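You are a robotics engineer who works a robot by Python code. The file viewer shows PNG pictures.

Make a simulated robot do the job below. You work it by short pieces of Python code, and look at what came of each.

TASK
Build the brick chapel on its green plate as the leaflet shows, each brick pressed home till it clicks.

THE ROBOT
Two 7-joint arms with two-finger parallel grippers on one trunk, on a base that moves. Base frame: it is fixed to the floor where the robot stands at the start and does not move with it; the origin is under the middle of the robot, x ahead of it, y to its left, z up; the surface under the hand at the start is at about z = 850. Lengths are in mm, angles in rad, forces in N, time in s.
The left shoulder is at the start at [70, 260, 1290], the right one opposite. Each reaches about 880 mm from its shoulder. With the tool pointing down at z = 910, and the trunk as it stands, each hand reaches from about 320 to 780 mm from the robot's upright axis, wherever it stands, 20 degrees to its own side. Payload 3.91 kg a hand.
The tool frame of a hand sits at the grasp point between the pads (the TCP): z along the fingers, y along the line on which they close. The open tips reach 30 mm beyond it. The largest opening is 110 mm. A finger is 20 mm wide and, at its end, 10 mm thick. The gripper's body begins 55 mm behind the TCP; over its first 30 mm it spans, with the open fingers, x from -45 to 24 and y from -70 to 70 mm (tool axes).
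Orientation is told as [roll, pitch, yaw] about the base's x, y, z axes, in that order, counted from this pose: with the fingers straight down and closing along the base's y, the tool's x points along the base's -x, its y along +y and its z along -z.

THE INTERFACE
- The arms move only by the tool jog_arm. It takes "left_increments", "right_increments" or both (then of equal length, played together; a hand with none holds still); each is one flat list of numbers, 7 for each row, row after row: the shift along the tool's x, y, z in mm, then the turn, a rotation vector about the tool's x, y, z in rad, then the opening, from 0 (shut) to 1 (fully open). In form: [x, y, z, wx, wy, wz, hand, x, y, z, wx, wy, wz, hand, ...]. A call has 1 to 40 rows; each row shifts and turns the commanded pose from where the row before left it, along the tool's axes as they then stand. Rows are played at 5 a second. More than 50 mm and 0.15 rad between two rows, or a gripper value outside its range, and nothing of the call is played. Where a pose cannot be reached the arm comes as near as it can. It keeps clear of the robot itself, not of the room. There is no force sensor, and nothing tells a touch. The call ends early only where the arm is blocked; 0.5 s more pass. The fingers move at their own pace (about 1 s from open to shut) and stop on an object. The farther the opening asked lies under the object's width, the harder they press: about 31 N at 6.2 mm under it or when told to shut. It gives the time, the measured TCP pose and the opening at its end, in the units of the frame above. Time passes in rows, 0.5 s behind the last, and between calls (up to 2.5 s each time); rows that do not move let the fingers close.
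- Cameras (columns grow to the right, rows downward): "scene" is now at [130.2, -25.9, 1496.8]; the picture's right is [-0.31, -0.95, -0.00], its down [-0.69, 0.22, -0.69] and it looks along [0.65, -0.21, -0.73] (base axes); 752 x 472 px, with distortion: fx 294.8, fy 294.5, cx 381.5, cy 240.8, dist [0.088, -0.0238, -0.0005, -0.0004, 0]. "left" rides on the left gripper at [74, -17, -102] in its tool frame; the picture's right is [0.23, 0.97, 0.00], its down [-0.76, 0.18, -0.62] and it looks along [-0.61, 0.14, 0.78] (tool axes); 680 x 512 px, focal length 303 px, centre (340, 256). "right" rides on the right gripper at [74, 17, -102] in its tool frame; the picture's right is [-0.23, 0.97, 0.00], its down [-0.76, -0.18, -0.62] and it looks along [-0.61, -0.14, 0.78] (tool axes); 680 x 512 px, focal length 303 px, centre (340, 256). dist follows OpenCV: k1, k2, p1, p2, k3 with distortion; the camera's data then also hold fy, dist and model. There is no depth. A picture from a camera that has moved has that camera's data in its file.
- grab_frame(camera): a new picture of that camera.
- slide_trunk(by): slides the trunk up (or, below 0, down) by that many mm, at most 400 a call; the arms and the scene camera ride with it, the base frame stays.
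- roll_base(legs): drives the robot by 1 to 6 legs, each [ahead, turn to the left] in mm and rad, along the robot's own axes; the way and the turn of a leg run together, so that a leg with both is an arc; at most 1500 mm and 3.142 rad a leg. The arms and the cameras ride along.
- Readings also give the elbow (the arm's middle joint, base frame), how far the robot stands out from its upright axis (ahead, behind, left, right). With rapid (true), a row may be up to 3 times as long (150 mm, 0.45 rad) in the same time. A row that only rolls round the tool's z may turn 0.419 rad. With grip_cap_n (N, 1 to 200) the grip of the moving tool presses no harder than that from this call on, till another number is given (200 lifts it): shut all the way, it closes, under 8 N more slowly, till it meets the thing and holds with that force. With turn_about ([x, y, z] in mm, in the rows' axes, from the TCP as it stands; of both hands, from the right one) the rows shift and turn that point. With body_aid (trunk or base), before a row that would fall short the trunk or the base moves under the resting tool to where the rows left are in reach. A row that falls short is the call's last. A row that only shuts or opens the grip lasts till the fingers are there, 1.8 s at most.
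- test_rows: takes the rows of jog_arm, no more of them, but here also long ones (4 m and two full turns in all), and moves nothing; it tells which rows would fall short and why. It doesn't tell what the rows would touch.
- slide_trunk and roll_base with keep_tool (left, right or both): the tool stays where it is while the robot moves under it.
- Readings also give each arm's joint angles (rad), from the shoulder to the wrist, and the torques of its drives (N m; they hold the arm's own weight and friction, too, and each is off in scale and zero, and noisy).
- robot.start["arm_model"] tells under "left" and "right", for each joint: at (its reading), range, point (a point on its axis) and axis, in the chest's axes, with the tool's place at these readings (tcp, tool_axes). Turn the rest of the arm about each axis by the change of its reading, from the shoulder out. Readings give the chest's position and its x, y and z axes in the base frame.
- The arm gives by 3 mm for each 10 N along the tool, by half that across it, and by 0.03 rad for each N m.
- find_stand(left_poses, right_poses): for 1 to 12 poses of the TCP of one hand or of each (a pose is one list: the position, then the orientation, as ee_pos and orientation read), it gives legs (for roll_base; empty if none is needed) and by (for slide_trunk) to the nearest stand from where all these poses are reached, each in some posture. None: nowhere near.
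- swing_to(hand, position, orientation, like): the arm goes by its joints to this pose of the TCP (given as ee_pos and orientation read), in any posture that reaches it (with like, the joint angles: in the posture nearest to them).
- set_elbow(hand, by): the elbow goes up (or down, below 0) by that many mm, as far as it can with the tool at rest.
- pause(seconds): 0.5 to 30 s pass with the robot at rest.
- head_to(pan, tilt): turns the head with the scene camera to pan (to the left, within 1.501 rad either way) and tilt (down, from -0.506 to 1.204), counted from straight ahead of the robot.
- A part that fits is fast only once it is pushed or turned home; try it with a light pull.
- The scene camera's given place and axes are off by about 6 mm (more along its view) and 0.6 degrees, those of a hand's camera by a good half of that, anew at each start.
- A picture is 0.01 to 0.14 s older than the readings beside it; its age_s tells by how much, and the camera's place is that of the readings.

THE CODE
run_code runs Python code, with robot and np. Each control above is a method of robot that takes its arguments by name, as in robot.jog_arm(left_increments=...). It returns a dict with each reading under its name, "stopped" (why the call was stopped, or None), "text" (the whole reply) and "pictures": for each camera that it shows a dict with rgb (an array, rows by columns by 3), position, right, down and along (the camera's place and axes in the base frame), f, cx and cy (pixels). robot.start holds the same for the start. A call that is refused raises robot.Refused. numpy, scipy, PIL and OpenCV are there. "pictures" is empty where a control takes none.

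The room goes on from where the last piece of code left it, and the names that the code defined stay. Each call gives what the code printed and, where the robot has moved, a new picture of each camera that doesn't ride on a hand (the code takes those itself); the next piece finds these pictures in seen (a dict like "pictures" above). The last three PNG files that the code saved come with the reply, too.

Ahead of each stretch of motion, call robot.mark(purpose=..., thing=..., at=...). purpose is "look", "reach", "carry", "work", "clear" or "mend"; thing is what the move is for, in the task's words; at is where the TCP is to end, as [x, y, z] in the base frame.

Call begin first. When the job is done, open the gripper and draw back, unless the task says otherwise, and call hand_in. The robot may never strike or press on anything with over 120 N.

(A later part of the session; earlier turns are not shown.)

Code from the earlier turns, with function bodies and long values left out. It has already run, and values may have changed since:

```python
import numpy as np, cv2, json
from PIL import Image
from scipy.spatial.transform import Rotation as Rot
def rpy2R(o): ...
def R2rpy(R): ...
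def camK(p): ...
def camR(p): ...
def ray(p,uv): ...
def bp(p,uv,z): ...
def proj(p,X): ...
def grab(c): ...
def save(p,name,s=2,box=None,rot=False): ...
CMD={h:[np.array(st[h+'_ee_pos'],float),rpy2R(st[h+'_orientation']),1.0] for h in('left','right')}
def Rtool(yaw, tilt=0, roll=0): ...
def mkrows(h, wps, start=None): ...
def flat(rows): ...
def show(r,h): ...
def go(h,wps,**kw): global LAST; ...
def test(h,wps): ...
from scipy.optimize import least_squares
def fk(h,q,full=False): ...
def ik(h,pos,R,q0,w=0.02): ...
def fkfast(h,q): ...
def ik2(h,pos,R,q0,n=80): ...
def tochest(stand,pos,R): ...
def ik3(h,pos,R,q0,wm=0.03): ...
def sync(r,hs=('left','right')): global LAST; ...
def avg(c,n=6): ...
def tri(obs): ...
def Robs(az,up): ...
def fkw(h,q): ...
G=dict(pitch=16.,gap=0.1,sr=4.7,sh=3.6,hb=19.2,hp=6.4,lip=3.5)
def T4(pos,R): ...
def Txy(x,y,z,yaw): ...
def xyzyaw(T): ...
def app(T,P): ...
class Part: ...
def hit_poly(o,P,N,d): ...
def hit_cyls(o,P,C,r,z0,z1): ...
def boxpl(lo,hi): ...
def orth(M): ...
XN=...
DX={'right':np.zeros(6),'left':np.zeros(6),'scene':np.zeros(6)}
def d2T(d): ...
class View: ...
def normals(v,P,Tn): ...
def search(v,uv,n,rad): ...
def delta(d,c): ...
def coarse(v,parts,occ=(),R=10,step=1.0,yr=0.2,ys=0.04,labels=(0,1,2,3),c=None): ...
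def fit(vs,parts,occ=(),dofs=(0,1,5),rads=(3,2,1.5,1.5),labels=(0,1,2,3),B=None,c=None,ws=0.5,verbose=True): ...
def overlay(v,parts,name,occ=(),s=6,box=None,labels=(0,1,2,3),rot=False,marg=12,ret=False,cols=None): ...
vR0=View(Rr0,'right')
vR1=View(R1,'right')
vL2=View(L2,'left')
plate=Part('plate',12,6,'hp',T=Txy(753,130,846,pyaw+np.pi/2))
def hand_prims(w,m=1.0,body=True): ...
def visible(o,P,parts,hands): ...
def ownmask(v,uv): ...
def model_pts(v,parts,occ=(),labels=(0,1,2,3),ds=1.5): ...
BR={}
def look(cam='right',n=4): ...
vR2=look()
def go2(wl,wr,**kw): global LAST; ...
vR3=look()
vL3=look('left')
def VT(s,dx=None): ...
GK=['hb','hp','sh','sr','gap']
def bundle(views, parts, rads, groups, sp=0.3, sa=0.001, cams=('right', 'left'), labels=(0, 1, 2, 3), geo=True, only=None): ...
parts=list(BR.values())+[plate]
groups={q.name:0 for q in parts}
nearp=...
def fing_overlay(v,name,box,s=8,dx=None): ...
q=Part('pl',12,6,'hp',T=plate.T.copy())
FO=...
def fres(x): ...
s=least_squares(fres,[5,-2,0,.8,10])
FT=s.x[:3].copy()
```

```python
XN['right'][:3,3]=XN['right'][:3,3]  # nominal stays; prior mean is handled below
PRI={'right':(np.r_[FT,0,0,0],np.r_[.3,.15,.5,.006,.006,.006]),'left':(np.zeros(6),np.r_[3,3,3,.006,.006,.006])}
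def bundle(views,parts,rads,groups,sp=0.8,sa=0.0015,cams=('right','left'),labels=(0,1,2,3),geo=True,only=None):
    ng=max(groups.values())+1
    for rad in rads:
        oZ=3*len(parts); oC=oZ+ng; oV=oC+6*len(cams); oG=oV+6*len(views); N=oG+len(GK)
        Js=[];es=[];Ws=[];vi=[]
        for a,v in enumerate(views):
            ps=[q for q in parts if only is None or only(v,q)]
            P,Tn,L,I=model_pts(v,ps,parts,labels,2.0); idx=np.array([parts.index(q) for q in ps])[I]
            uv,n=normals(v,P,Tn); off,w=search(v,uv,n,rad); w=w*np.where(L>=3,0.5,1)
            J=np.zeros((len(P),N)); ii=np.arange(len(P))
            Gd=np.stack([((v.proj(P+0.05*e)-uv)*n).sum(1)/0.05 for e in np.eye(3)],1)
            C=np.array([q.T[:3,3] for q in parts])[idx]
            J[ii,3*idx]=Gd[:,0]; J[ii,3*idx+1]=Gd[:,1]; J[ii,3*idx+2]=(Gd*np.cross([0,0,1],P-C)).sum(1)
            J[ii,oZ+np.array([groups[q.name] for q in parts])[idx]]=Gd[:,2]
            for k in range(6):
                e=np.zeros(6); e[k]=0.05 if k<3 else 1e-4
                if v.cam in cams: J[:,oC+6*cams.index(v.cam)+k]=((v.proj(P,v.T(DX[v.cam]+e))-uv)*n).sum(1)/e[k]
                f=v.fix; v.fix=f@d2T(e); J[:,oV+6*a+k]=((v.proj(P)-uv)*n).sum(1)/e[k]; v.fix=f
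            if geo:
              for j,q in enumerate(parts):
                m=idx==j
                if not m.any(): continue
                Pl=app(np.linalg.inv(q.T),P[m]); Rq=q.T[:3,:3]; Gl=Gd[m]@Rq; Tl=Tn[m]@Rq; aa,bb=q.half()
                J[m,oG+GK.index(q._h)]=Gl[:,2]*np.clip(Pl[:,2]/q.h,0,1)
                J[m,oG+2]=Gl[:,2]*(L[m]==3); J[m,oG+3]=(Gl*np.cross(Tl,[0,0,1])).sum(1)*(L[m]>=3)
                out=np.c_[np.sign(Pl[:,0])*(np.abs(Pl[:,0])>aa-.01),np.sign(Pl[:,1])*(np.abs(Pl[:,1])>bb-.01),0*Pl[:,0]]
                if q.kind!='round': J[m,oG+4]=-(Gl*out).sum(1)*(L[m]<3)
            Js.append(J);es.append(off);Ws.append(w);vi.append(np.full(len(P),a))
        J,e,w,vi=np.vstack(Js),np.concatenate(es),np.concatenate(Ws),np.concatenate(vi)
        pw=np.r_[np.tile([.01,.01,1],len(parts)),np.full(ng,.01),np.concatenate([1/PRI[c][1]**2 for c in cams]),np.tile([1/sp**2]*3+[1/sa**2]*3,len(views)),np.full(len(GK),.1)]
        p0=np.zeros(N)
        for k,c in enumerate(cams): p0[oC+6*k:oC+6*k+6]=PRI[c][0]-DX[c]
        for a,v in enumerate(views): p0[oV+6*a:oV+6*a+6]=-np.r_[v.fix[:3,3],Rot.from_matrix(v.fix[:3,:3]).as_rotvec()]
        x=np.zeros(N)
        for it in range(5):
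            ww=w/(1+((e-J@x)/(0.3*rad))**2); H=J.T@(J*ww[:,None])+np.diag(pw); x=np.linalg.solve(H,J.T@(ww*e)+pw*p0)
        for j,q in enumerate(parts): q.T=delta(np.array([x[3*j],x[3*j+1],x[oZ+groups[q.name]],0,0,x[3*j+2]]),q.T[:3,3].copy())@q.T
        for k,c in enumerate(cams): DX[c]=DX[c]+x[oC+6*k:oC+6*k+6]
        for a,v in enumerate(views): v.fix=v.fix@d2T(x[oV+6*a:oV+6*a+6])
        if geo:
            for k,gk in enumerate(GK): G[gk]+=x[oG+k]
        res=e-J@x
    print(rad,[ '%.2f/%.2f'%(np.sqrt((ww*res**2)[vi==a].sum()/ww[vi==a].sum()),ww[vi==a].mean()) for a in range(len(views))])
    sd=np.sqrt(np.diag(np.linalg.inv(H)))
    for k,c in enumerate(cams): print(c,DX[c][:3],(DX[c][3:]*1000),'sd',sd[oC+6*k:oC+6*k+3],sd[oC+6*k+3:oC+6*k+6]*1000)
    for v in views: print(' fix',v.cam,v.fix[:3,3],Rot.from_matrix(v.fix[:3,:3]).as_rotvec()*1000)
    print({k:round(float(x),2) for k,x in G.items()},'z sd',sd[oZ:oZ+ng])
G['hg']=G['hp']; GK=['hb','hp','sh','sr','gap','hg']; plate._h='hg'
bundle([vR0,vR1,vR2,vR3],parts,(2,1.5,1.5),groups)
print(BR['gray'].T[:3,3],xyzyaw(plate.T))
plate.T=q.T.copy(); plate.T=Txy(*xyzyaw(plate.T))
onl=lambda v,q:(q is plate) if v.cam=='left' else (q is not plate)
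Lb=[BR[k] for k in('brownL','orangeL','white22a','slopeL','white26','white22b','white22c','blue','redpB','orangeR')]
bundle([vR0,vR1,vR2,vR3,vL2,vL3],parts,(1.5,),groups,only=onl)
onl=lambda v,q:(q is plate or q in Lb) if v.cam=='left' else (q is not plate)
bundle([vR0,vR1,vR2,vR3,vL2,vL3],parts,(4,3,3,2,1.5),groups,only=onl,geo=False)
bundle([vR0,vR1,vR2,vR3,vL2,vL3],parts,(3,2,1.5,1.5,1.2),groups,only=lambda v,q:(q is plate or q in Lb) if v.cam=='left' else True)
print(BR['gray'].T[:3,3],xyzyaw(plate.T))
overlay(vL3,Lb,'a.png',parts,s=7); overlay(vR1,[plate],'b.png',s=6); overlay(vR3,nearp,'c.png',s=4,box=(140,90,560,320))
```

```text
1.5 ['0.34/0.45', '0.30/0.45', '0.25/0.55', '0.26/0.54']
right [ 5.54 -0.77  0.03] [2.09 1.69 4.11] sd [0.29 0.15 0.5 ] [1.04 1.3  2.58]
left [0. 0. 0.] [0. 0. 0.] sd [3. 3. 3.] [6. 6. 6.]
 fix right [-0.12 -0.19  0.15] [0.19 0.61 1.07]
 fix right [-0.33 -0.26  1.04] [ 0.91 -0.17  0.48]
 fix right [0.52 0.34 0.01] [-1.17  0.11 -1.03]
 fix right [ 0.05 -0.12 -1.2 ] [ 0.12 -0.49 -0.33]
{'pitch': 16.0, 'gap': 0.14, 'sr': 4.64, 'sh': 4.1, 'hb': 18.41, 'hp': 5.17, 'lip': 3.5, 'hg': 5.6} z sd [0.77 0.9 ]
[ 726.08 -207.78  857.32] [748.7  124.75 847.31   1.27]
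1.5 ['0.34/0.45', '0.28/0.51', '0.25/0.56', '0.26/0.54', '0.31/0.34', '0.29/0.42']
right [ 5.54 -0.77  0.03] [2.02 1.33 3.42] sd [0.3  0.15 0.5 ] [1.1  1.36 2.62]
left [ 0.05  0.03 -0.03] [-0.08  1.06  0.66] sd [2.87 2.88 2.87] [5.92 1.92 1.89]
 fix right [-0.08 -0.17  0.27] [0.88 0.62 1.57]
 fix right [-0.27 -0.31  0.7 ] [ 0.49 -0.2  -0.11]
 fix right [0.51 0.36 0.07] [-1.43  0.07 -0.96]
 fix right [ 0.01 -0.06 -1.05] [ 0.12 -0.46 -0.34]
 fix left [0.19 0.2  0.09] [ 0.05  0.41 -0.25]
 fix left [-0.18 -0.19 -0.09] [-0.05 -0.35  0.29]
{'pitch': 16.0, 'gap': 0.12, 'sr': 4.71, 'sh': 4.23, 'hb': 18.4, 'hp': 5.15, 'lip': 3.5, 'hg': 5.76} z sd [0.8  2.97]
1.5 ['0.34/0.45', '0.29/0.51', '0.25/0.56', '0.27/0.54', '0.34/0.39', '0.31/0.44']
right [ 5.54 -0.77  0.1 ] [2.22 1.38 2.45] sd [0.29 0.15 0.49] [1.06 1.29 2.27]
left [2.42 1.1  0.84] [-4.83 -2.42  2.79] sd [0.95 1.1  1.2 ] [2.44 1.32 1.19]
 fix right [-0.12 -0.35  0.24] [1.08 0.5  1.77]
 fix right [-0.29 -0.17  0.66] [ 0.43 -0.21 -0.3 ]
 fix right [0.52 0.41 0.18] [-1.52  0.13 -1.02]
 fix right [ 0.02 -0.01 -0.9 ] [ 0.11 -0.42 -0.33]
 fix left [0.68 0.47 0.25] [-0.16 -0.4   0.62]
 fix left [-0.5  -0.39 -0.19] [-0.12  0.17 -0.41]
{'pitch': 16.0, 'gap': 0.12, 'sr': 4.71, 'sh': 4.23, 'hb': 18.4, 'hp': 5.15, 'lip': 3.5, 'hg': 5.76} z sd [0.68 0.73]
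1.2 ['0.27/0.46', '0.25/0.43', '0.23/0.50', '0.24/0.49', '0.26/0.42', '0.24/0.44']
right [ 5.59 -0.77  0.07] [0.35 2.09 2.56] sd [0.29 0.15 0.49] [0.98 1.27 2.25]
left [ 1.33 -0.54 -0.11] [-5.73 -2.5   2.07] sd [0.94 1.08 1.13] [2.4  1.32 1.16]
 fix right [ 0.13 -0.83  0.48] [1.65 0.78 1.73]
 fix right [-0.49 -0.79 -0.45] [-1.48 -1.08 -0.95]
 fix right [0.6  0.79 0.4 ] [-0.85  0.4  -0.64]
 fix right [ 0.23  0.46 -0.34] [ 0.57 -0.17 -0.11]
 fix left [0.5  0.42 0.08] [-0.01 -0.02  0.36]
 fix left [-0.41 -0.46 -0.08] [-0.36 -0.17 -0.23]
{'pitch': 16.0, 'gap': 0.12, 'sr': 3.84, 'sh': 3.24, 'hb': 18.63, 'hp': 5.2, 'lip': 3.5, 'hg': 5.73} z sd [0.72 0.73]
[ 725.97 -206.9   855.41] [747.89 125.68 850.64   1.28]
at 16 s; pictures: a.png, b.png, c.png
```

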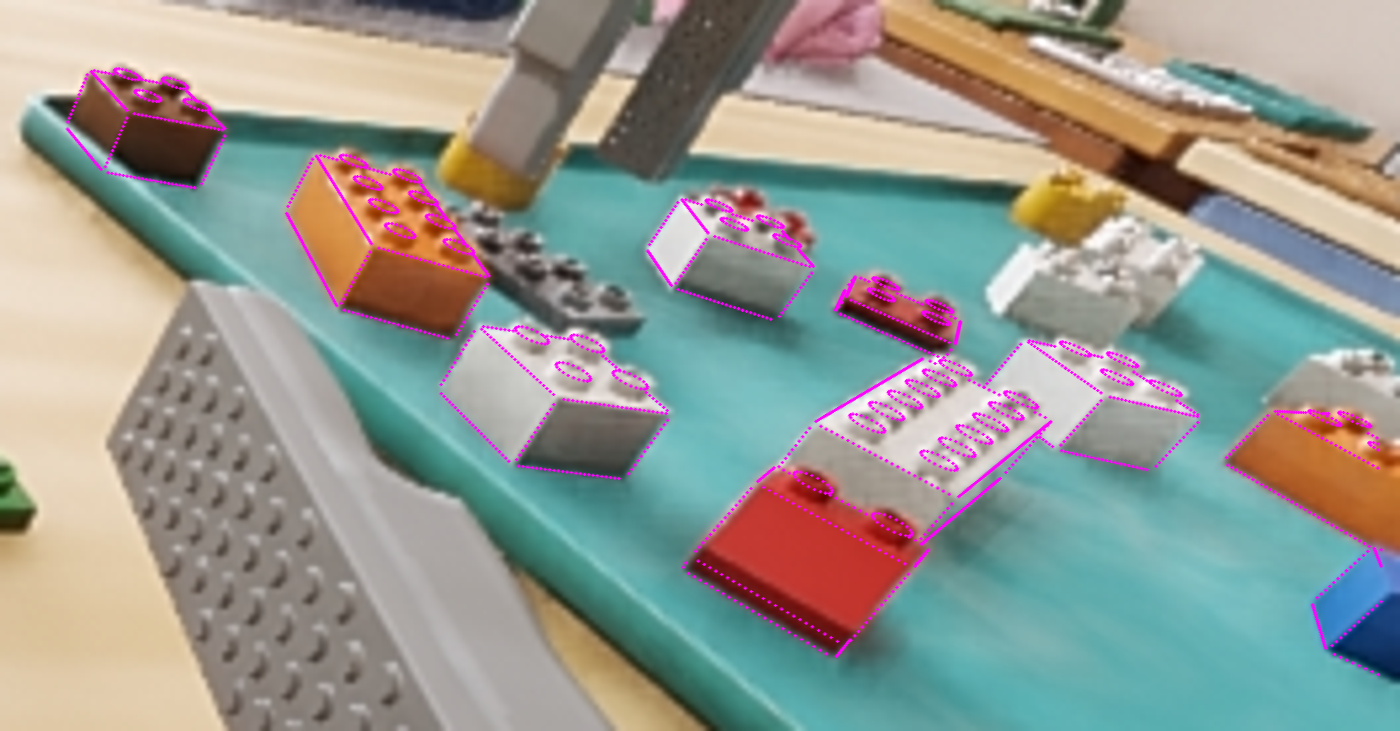

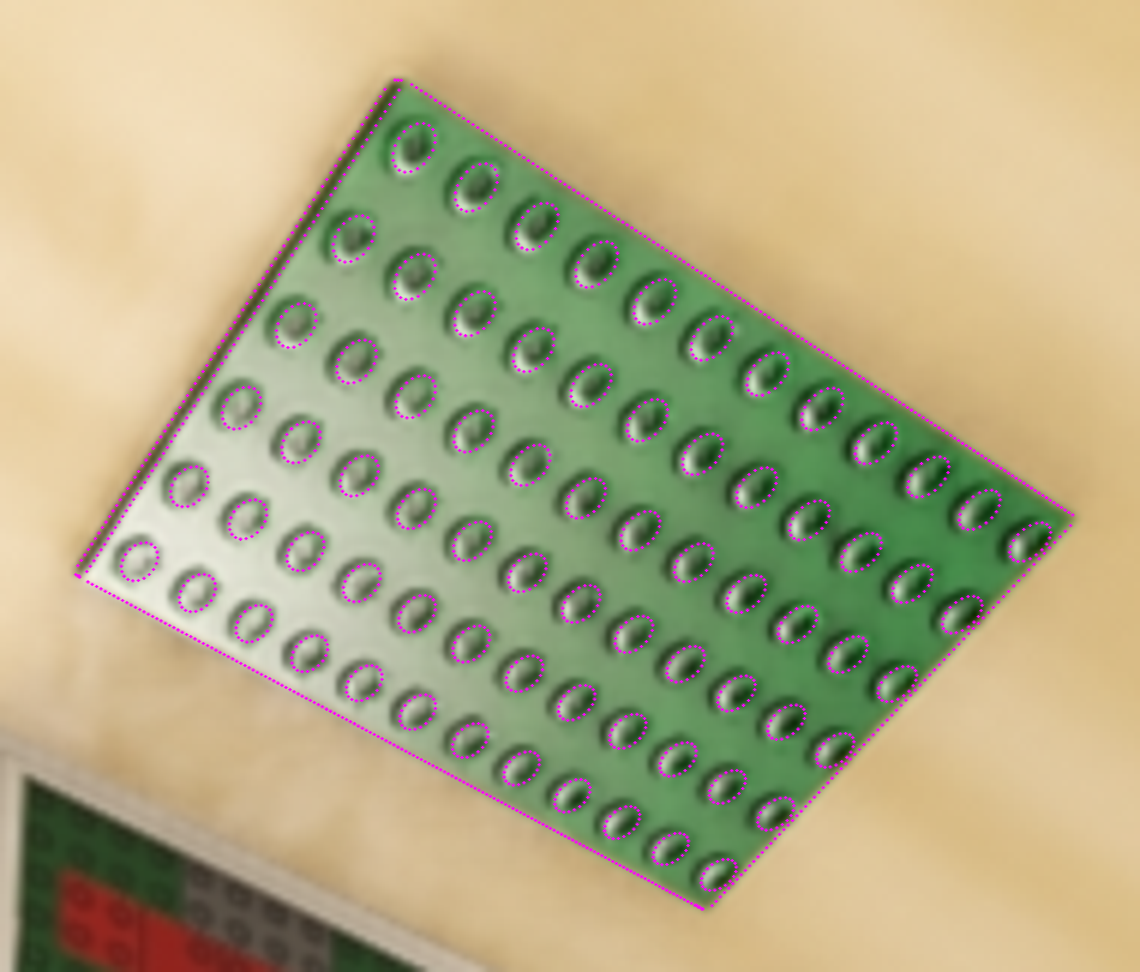

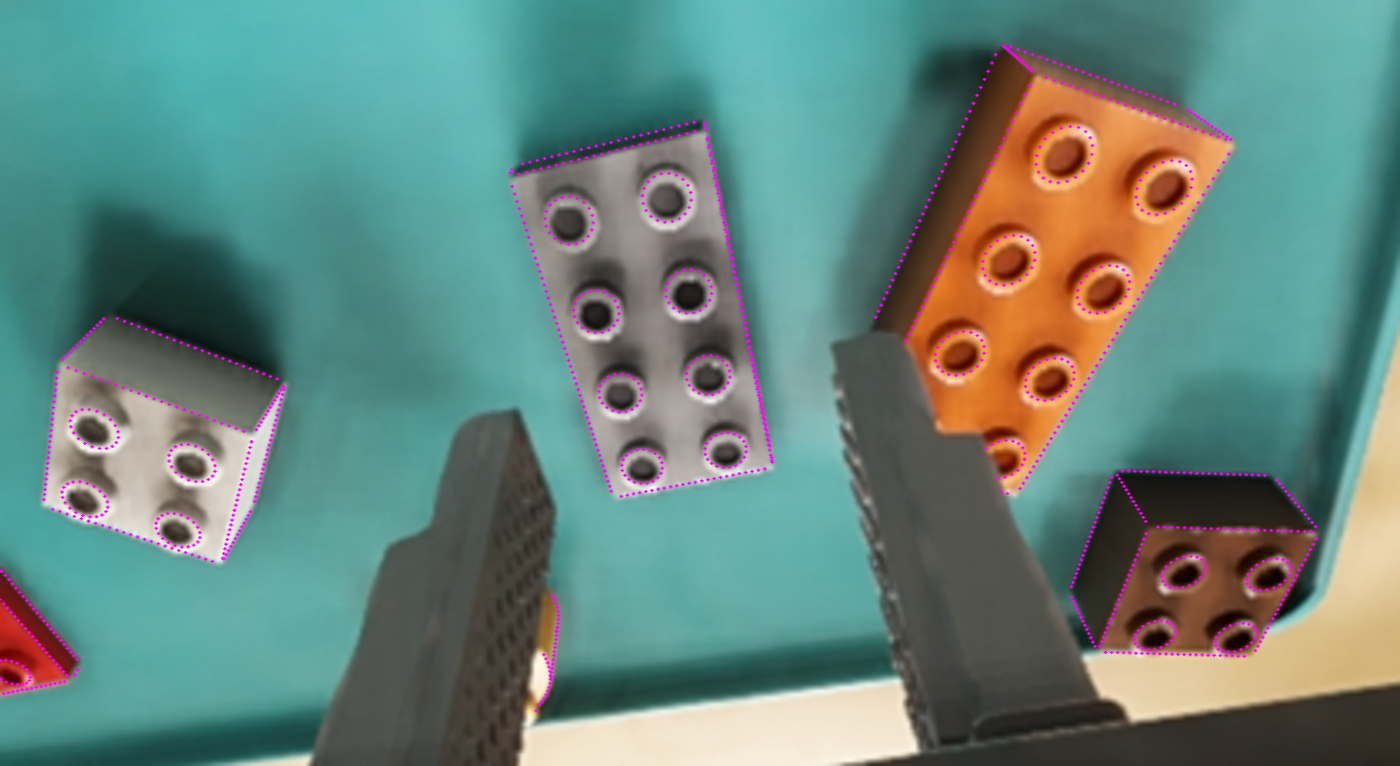

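```python
G['sr']=4.7; G['sh']=4.25
bundle([vR0,vR1,vR2,vR3,vL2,vL3],parts,(1.5,1.5,1.2,1.2),groups,only=lambda v,q:(q is plate or q in Lb) if v.cam=='left' else True)
print(BR['gray'].T[:3,3],xyzyaw(plate.T).round(4).tolist())
def toolT(v): return v.tool@v.fix
def err(v):
    T=toolT(v); return T[:3,3]-CMD['right'][0], Rot.from_matrix(T[:3,:3]@CMD['right'][1].T).as_rotvec()
print(err(vR3))
g=BR['gray']; print(np.linalg.inv(toolT(vR3))@g.T)
```

```text
1.2 ['0.27/0.42', '0.25/0.41', '0.21/0.53', '0.22/0.51', '0.27/0.38', '0.26/0.41']
right [ 5.58 -0.77  0.07] [ 0.91 -0.    2.12] sd [0.29 0.15 0.49] [0.98 1.26 2.25]
left [ 1.69  0.25 -0.73] [-3.33 -0.89  3.15] sd [0.93 1.08 1.13] [2.39 1.32 1.16]
 fix right [ 0.2  -0.58  0.65] [1.97 0.92 1.88]
 fix right [-0.14 -0.85 -0.53] [-1.41 -0.97 -0.39]
 fix right [0.49 0.81 0.42] [-1.13  0.07 -0.99]
 fix right [-0.12  0.47 -0.44] [ 0.58 -0.21 -0.44]
 fix left [0.57 0.47 0.05] [ 0.03 -0.11  0.36]
 fix left [-0.45 -0.45 -0.1 ] [-0.22  0.02 -0.15]
{'pitch': 16.0, 'gap': 0.08, 'sr': 4.61, 'sh': 4.13, 'hb': 18.53, 'hp': 5.2, 'lip': 3.5, 'hg': 5.67} z sd [0.72 0.73]
[ 726.87 -207.08  855.88] [748.4232, 125.6337, 850.6688, 1.2761]
(array([-1.98,  1.08, -1.03]), array([-0.  ,  0.01, -0.  ]))
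[[ 1.    0.    0.01  1.37]
 [ 0.   -1.   -0.   -4.34]
 [ 0.01  0.   -1.   65.12]
 [ 0.    0.    0.    1.  ]]
at 16 s; pictures: none, as the robot has not moved
```

```python
def aim(v,pos,R):
    ep,er=err(v); return np.array(pos)-ep, Rot.from_rotvec(-er).as_matrix()@R
gy=xyzyaw(g.T)[3]-np.pi
p,R=aim(vR3,np.r_[g.T[:2,3],887.0],Rtool(gy))
robot.mark(purpose='reach',thing='grey 2x4 plate',at=p.tolist())
r=go('right',[(p+[0,0,12],R,None,12),(p,R,None,6)])
vR4=look()
q=Part('g',4,2,'hp',T=g.T.copy()); fit(vR4,[q]); fit(vR4,[q],dofs=(0,1,2,5),rads=(1.5,1.5)); print(np.linalg.inv(toolT(vR4))@q.T)
overlay(vR4,[q],'a.png',s=6,marg=40)
vL4=look('left'); save(vL4.p,'b.png',8,(450,160,590,260))
```

```text
right t 17.3 pos [728.3, -208.8, 888.1] ori [0.005, -0.007, -0.161] w 44.9 stopped None | meas-cmd [-0.55 -0.65  0.07] [0.0014, -0.0019, -0.0034]
tool(cam)-cmd [-1.49 -0.29  0.  ] [0.0028, -0.0009, -0.0038]
fit g xyz [ 727.24 -207.47  855.88] yaw 2.9798 n 336 w 165 rms 0.29 sd [0.04 0.03 0.04]
fit g xyz [ 727.1  -207.42  856.19] yaw 2.9797 n 335 w 164 rms 0.29 sd [0.09 0.04 0.17 0.04]
[[ 1.    0.   -0.01  0.61]
 [ 0.   -1.    0.01  0.77]
 [-0.01 -0.01 -1.   31.84]
 [ 0.    0.    0.    1.  ]]
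at 17 s; pictures: scene, a.png, b.png
```

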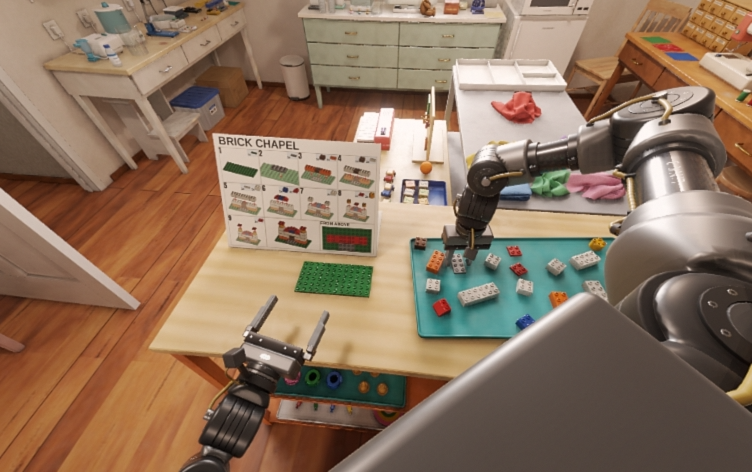

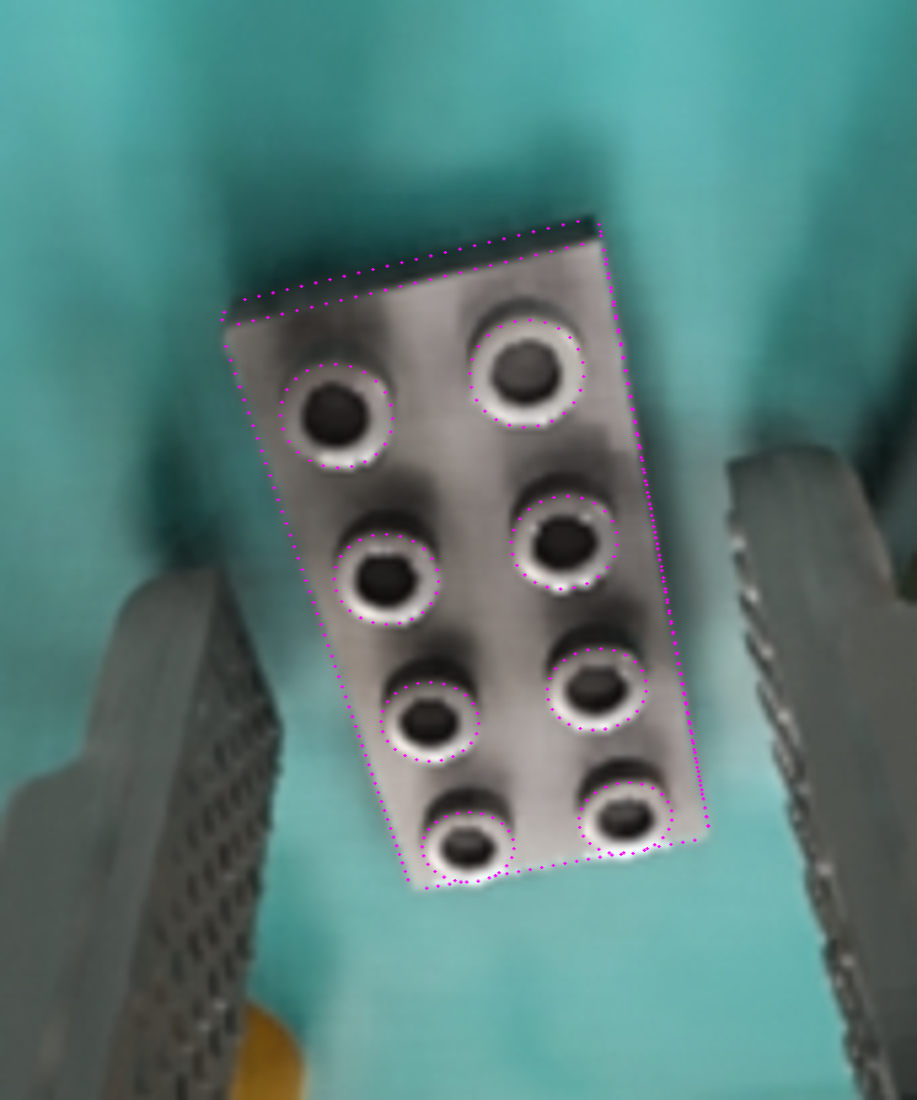

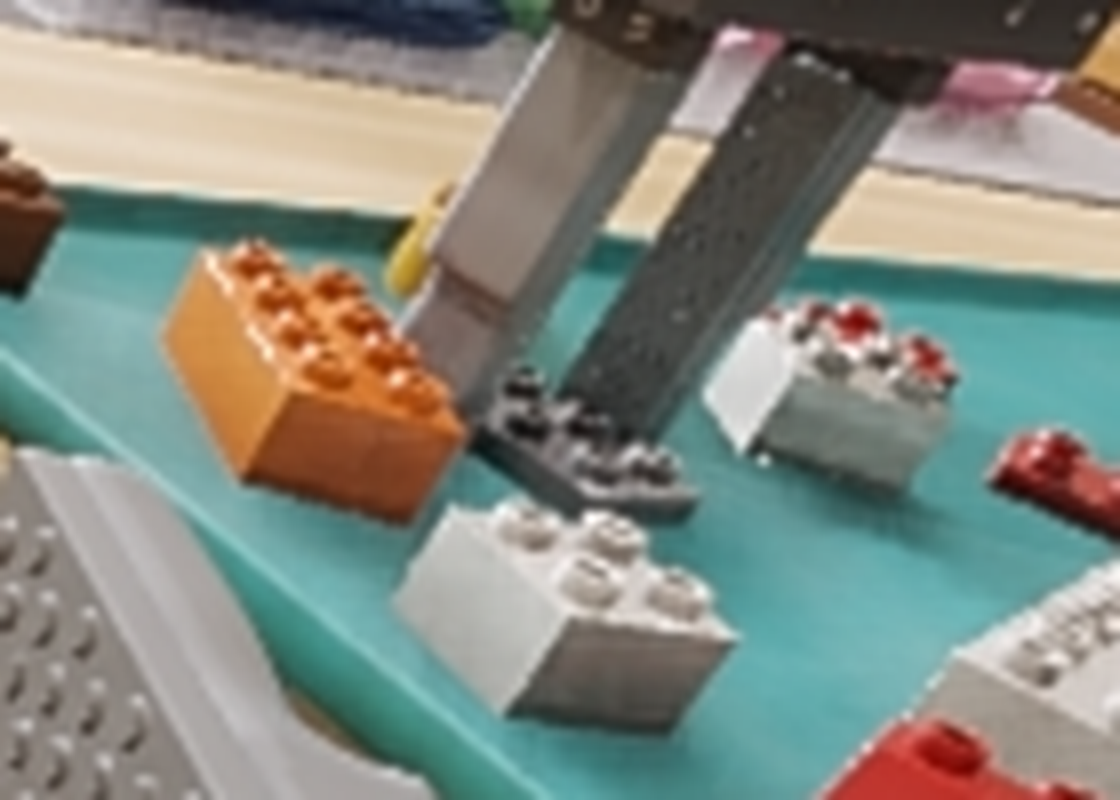

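```python
p=CMD['right'][0]-[0,0,1.2]
r=go('right',[(p,None,None,6),(None,None,0.0,6,1)])
vR5=look()
q=Part('g',4,2,'hp',T=g.T.copy()); fit(vR5,[q]); fit(vR5,[q],dofs=(0,1,2,5),rads=(1.5,1.5)); print(np.linalg.inv(toolT(vR5))@q.T)
overlay(vR5,[q],'a.png',s=6,marg=40)
```

```text
right t 18.1 pos [729.4, -207.2, 886.1] ori [0.008, -0.006, -0.159] w 30.8 stopped None | meas-cmd [ 0.55  0.95 -0.73] [0.0045, -0.0014, -0.0014]
tool(cam)-cmd [-0.1   1.82 -0.44] [0.0036, -0.0007, -0.0035]
fit g xyz [ 727.56 -208.22  855.88] yaw 2.9714 n 314 w 65 rms 0.41 sd [0.07 0.07 0.11]
fit g xyz [ 727.18 -208.34  856.57] yaw 2.9638 n 312 w 67 rms 0.39 sd [0.17 0.08 0.31 0.1 ]
[[ 1.    0.02 -0.01  1.38]
 [ 0.02 -1.    0.01 -2.43]
 [-0.01 -0.01 -1.   29.8 ]
 [ 0.    0.    0.    1.  ]]
at 18 s; pictures: scene, a.png
```

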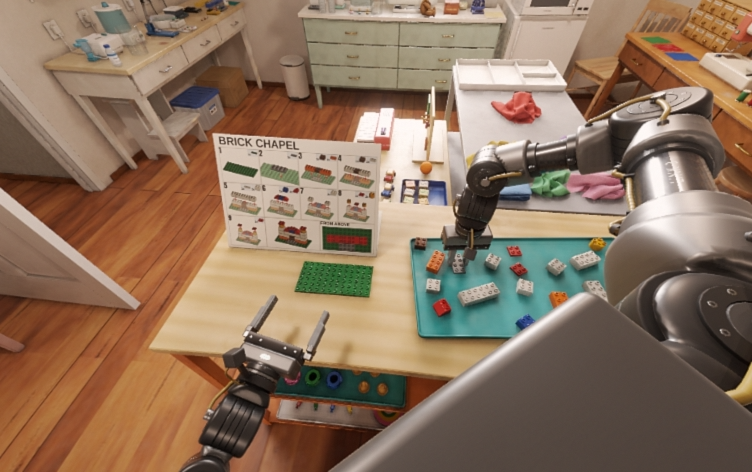

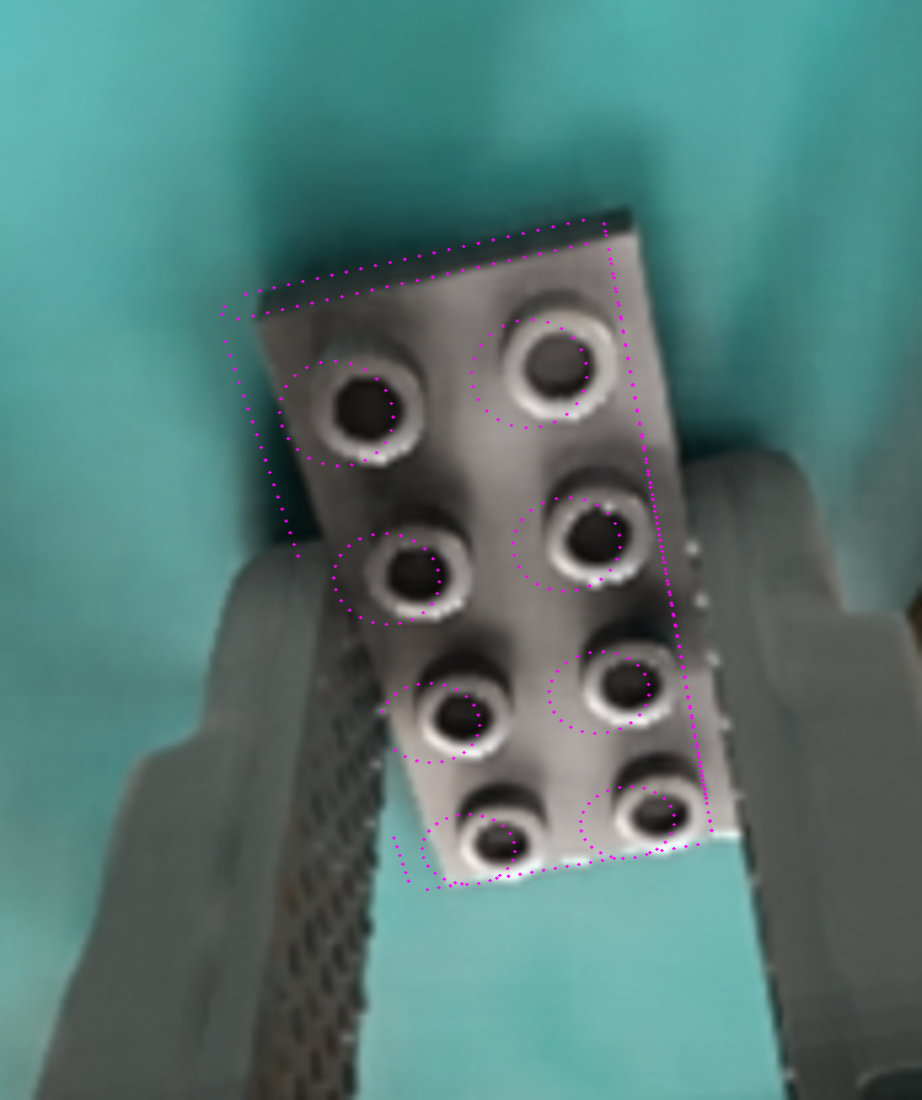

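```python
G['si']=2.8
_edges0=Part.edges
def _edges(s,camloc,ds=1.5,studs=True):
    P,Tn,L=_edges0(s,camloc,ds,studs)
    if studs:
        t=np.arange(12)*np.pi/6; Ps=[P];Ts=[Tn];Ls=[L]
        for c in s.studs():
            Ps.append(np.c_[c[0]+G['si']*np.cos(t),c[1]+G['si']*np.sin(t),np.full(12,s.h+G['sh'])]); Ts.append(np.c_[-np.sin(t),np.cos(t),0*t]); Ls.append(np.full(12,5))
        P,Tn,L=np.vstack(Ps),np.vstack(Ts),np.concatenate(Ls)
    return P,Tn,L
Part.edges=_edges
LB=(0,1,2,3,5)
def inhand(v,q,H0,occ=(),full=True):
    Tt=toolT(v); q.T=Tt@H0
    coarse(v,[q],occ,R=2,step=.4,yr=0.02,ys=0.02,labels=LB)
    fit(v,[q],occ,dofs=(0,1,2,5),rads=(2,1.5,1.2),labels=LB,verbose=False)
    rms=fit(v,[q],occ,dofs=range(6) if full else (0,1,2,5),rads=(1.5,1.2),labels=LB,verbose=False)
    H=np.linalg.inv(Tt)@q.T
    print('in hand',H[:3,3],'rot',Rot.from_matrix(H[:3,:3]@np.round(H[:3,:3]).T).as_rotvec().round(4).tolist(),'rms %.2f'%rms)
    return H
Hg=inhand(vR5,g,T4([0.6,0,30.5],np.diag([1,-1,-1.])))
def slot(x,y,z,yaw=0): return plate.T@Txy(x,y,G['hg']+z,yaw)
pyaw_=xyzyaw(plate.T)[3]
Tt=slot(0,32,0,np.pi)@np.linalg.inv(Hg); print(Tt[:3,3],R2rpy(Tt[:3,:3]))
p0=CMD['right'][0].copy(); pt=Tt[:3,3]
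wps=[(p0+[0,0,15],None,None,15),(p0+[0,0,50],None,None,35),(pt+[0,0,50],Rtool(pyaw_),None,35),(pt+[0,0,25],None,None,25),(pt+[0,0,16],None,None,10)]
r=test('right',wps)
robot.mark(purpose='carry',thing='grey 2x4 plate',at=pt.tolist())
r=go('right',wps); print(r['right_joint angles'])
def look2():
    vr=look('right'); vl=View(avg('left',4),'left',110.,other=(vr.tool,vr.w)); vl.fix=vL3.fix.copy(); return vr,vl
vr,vl=look2(); save(vr.p,'a.png'); save(vl.p,'b.png')
```

```text
in hand [ 1.02  0.62 30.23] rot [0.0017, 0.0008, -0.003] rms 0.21
[718.73 135.68 886.57] [ 0.   -0.    1.27]
every row is in reach
right t 21.6 pos [717.0, 137.5, 904.0] ori [0.004, -0.003, 1.278] w 30.8 stopped None | meas-cmd [-1.73  1.82  1.43] [0.004, 0.003, 0.002]
[1.566, 0.279, -2.046, 1.557, -1.089, 0.005, 1.916]
tool(cam)-cmd [-3.22  0.76  0.8 ] [0.0044, 0.006, 0.002]
at 22 s; pictures: scene, a.png, b.png
```

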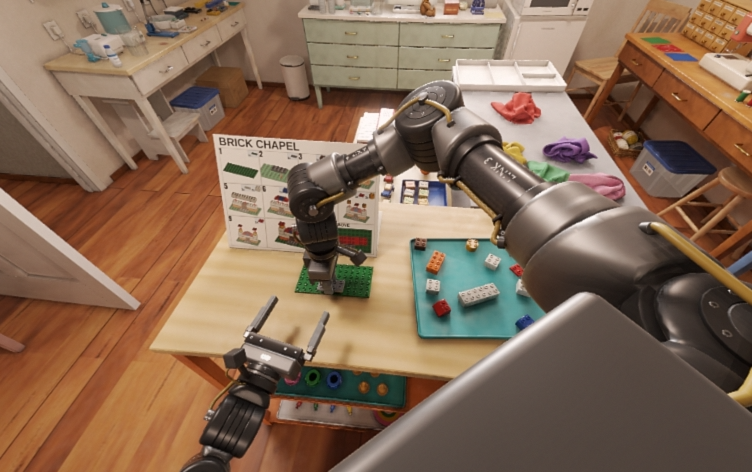

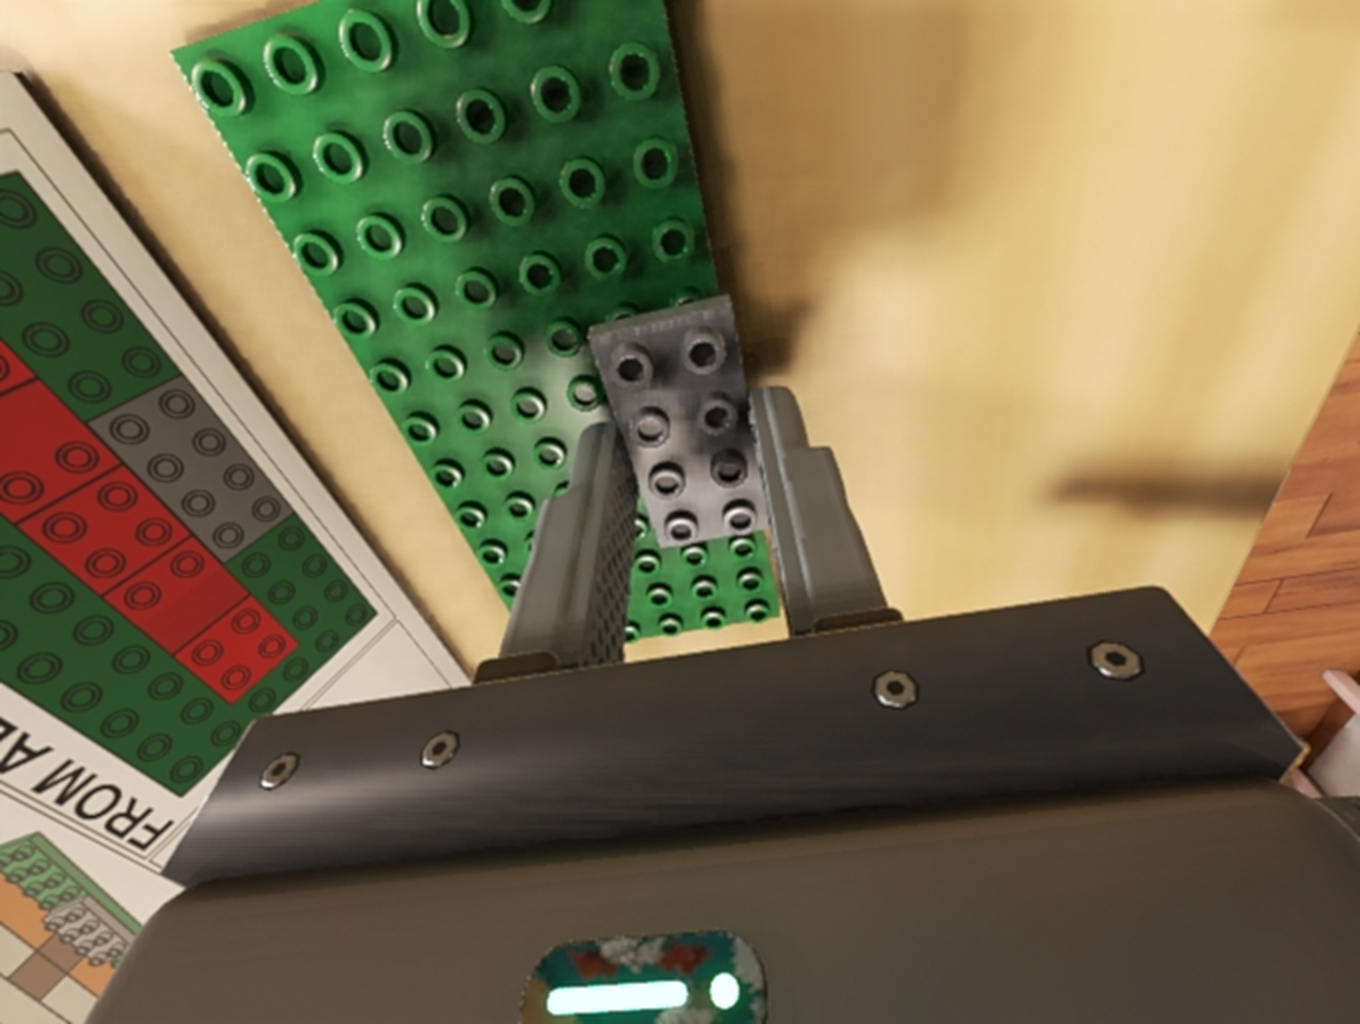

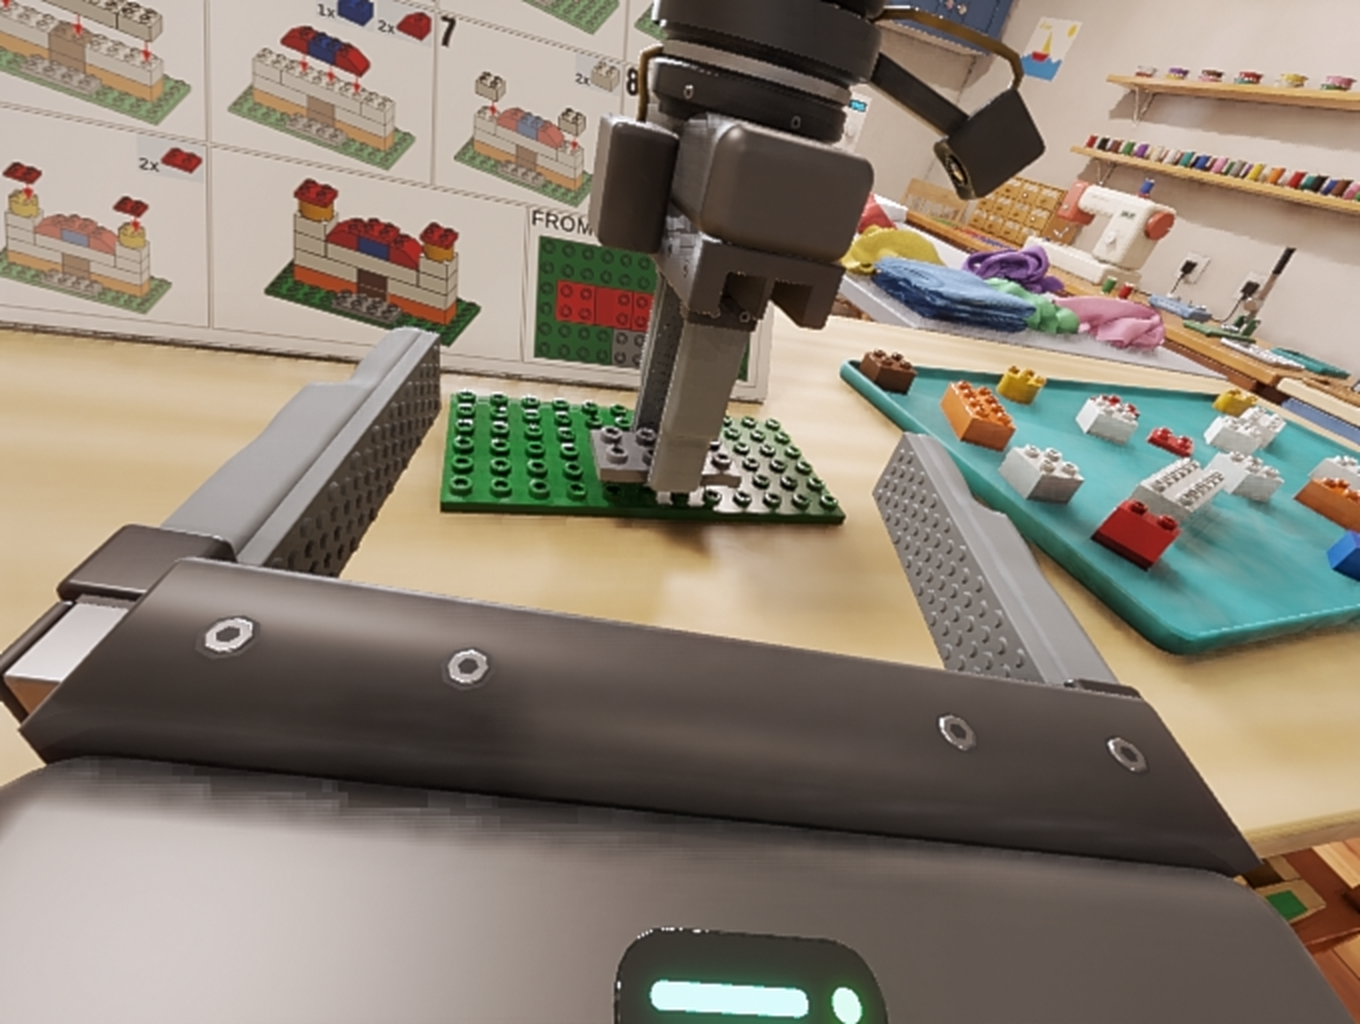

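```python
BUILT=[plate]
def loc(v,refs,occ=(),R=3.5,dofs=range(6),verbose=True,c=None):
    Ts=[q.T.copy() for q in refs]
    if R>0: coarse(v,refs,occ,R=R,step=.7,yr=0.0,ys=0.01,labels=(0,1,2,3))
    fit(v,refs,occ,dofs=(0,1,2,5),rads=(2.5,1.5),labels=LB,verbose=False,c=c)
    rms=fit(v,refs,occ,dofs=dofs,rads=(1.5,1.2,1.2),labels=LB,verbose=False,c=c)
    Td=refs[0].T@np.linalg.inv(Ts[0])
    for q,T in zip(refs,Ts): q.T=T
    v.fix=np.linalg.inv(v.tool)@np.linalg.inv(Td)@v.tool@v.fix
    if verbose: print('loc',v.cam,'shift',app(Td,Ts[0][:3,3])-Ts[0][:3,3],'rot',(Rot.from_matrix(Td[:3,:3]).as_rotvec()*1000).round(1),'rms %.2f'%rms)
    return Td
def rel(q,Ts):
    D=np.linalg.inv(plate.T)@q.T; S=np.linalg.inv(plate.T)@Ts
    return np.r_[D[:3,3]-S[:3,3],Rot.from_matrix(D[:3,:3]@S[:3,:3].T).as_rotvec()]
def prel(tag,d): print(tag,'d(left,front,up) %.2f %.2f %.2f'%tuple(d[:3]),' rot mrad %.1f %.1f %.1f'%tuple(d[3:]*1000))
g.T=toolT(vr)@Hg
loc(vr,BUILT,[g]); Hg=inhand(vr,g,Hg,BUILT); Tsl=slot(0,32,0,np.pi); prel('R',rel(g,Tsl))
overlay(vr,[plate,g],'a.png',s=4,box=(80,0,440,330))
vl.other=(toolT(vr),vr.w); loc(vl,BUILT,[g]); overlay(vl,[plate,g],'b.png',s=7)
T=g.T.copy(); fit(vl,[g],BUILT,dofs=(0,2),B=plate.T[:3,:3],labels=LB,rads=(2,1.5,1.2),verbose=False); prel('L',rel(g,Tsl)); g.T=T
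print(err(vr)[0],err(vr)[1]*1000)
```

```text
loc right shift [-1.78 -1.75  0.15] rot [ 1.4 12.   1.7] rms 0.28
in hand [ 1.57  0.65 29.71] rot [0.0004, 0.009, -0.0011] rms 0.25
R d(left,front,up) 1.49 2.55 16.77  rot mrad -5.3 4.4 1.4
loc left shift [-0.34  1.44 -0.18] rot [3.3 2.1 2.5] rms 0.29
L d(left,front,up) 2.09 2.55 16.87  rot mrad -5.3 4.4 1.4
[-2.05  2.64  0.26] [ 3.   -6.07  0.33]
at 22 s; pictures: a.png, b.png
```

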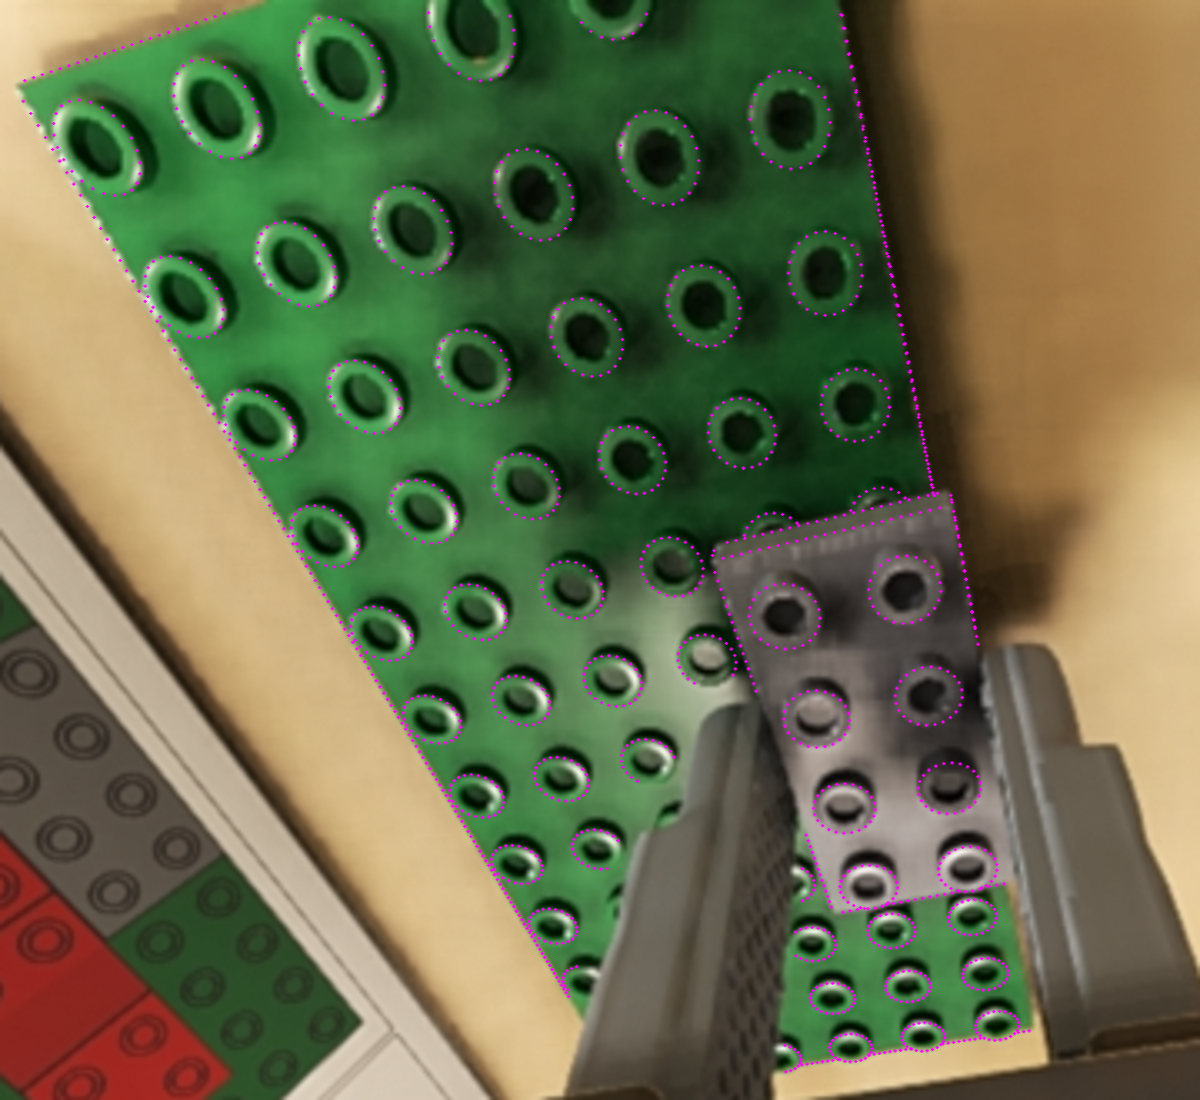

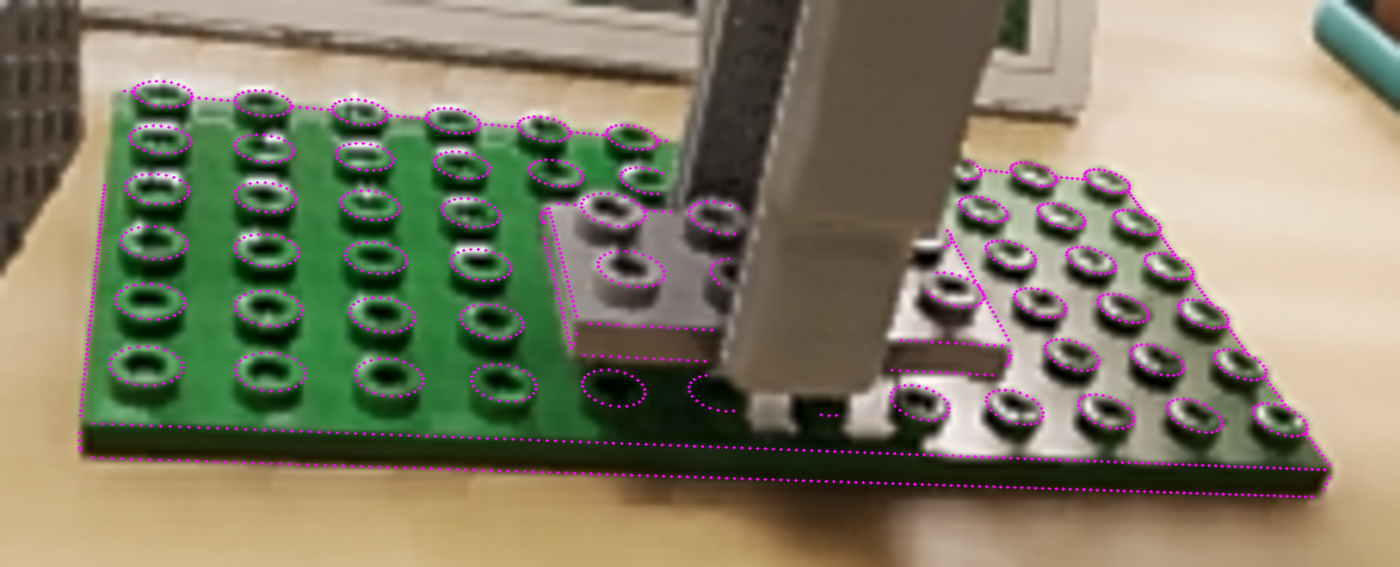

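```python
def geofit(obs,keys):
    # obs: list of (view, parts, occ); each gets its own 6-dof pose; shared geometry keys
    for rad in (1.5,1.2,1.2,1.0):
        N=6*len(obs)+len(keys); Js=[];es=[];Ws=[];Ls=[]
        for a,(v,ps,occ) in enumerate(obs):
            P,Tn,L,I=model_pts(v,ps,occ,LB,1.2); uv,n=normals(v,P,Tn); off,w=search(v,uv,n,rad); c=ps[0].T[:3,3]
            Gd=np.stack([((v.proj(P+0.05*e)-uv)*n).sum(1)/0.05 for e in np.eye(3)],1); J=np.zeros((len(P),N))
            J[:,6*a:6*a+3]=Gd; J[:,6*a+3:6*a+6]=np.cross(P-c,Gd)
            for j,q in enumerate(ps):
                m=I==j; Pl=app(np.linalg.inv(q.T),P[m]); Rq=q.T[:3,:3]; Gl=Gd[m]@Rq; Tl=Tn[m]@Rq; aa,bb=q.half(); rd=(Gl*np.cross(Tl,[0,0,1])).sum(1)
                out=np.c_[np.sign(Pl[:,0])*(np.abs(Pl[:,0])>aa-.01),np.sign(Pl[:,1])*(np.abs(Pl[:,1])>bb-.01),0*Pl[:,0]]
                D={q._h:Gl[:,2]*np.clip(Pl[:,2]/q.h,0,1),'sh':Gl[:,2]*np.isin(L[m],(3,5)),'sr':rd*(L[m]==3),'si':rd*(L[m]==5),'gap':-(Gl*out).sum(1)*(L[m]<3)}
                for k,kk in enumerate(keys):
                    if kk in D: J[m,6*len(obs)+k]=D[kk]
            Js.append(J);es.append(off);Ws.append(w*np.where(L>=3,0.5,1))
        J,e,w=np.vstack(Js),np.concatenate(es),np.concatenate(Ws); x=np.zeros(N)
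        for it in range(6):
            ww=w/(1+((e-J@x)/(0.4*rad))**2); H=J.T@(J*ww[:,None])+0.05*np.eye(N); x=np.linalg.solve(H,J.T@(ww*e))
        for a,(v,ps,occ) in enumerate(obs):
            Td=delta(x[6*a:6*a+6],ps[0].T[:3,3].copy())
            for q in ps: q.T=Td@q.T
        for k,kk in enumerate(keys): G[kk]+=x[6*len(obs)+k]
    print({k:round(float(x),2) for k,x in G.items()},'rms',np.sqrt((ww*(e-J@x)**2).sum()/ww.sum()))
import copy
def cp(q): z=copy.copy(q); z.T=q.T.copy(); return z
G0=dict(G)
a1=cp(plate); geofit([(vr,[a1],[g])],['sh','sr','si','gap']); print((Rot.from_matrix((a1.T@np.linalg.inv(plate.T))[:3,:3]).as_rotvec()*1000), a1.T[:3,3]-plate.T[:3,3]); G.update(G0)
a2=cp(plate); geofit([(vl,[a2],[g])],['sh','sr','si','gap','hg']); G.update(G0)
a3=cp(g); geofit([(vl,[a3],[plate])],['sh','hp']); G.update(G0)
a3=cp(g); geofit([(vr,[a3],[plate])],['sh','sr','si','hp']); G.update(G0)
save(vr.p,'a.png',10,(85,0,215,110)); save(vl.p,'b.png',14,(285,205,380,270))
```

```text
{'pitch': 16.0, 'gap': -0.01, 'sr': 4.65, 'sh': 4.98, 'hb': 18.53, 'hp': 5.2, 'lip': 3.5, 'hg': 5.67, 'si': 2.83} rms 0.2334556871365433
[ 1.71 -7.36  0.1 ] [ 0.12 -0.   -0.74]
{'pitch': 16.0, 'gap': 0.46, 'sr': 4.04, 'sh': 3.63, 'hb': 18.53, 'hp': 5.2, 'lip': 3.5, 'hg': 5.98, 'si': 3.46} rms 0.22991293421544617
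{'pitch': 16.0, 'gap': 0.08, 'sr': 4.61, 'sh': 4.05, 'hb': 18.53, 'hp': 6.1, 'lip': 3.5, 'hg': 5.67, 'si': 2.8} rms 0.2647920031854149
{'pitch': 16.0, 'gap': 0.08, 'sr': 4.6, 'sh': 4.05, 'hb': 18.53, 'hp': 5.92, 'lip': 3.5, 'hg': 5.67, 'si': 2.72} rms 0.21968417076234478
at 22 s; pictures: a.png, b.png
```

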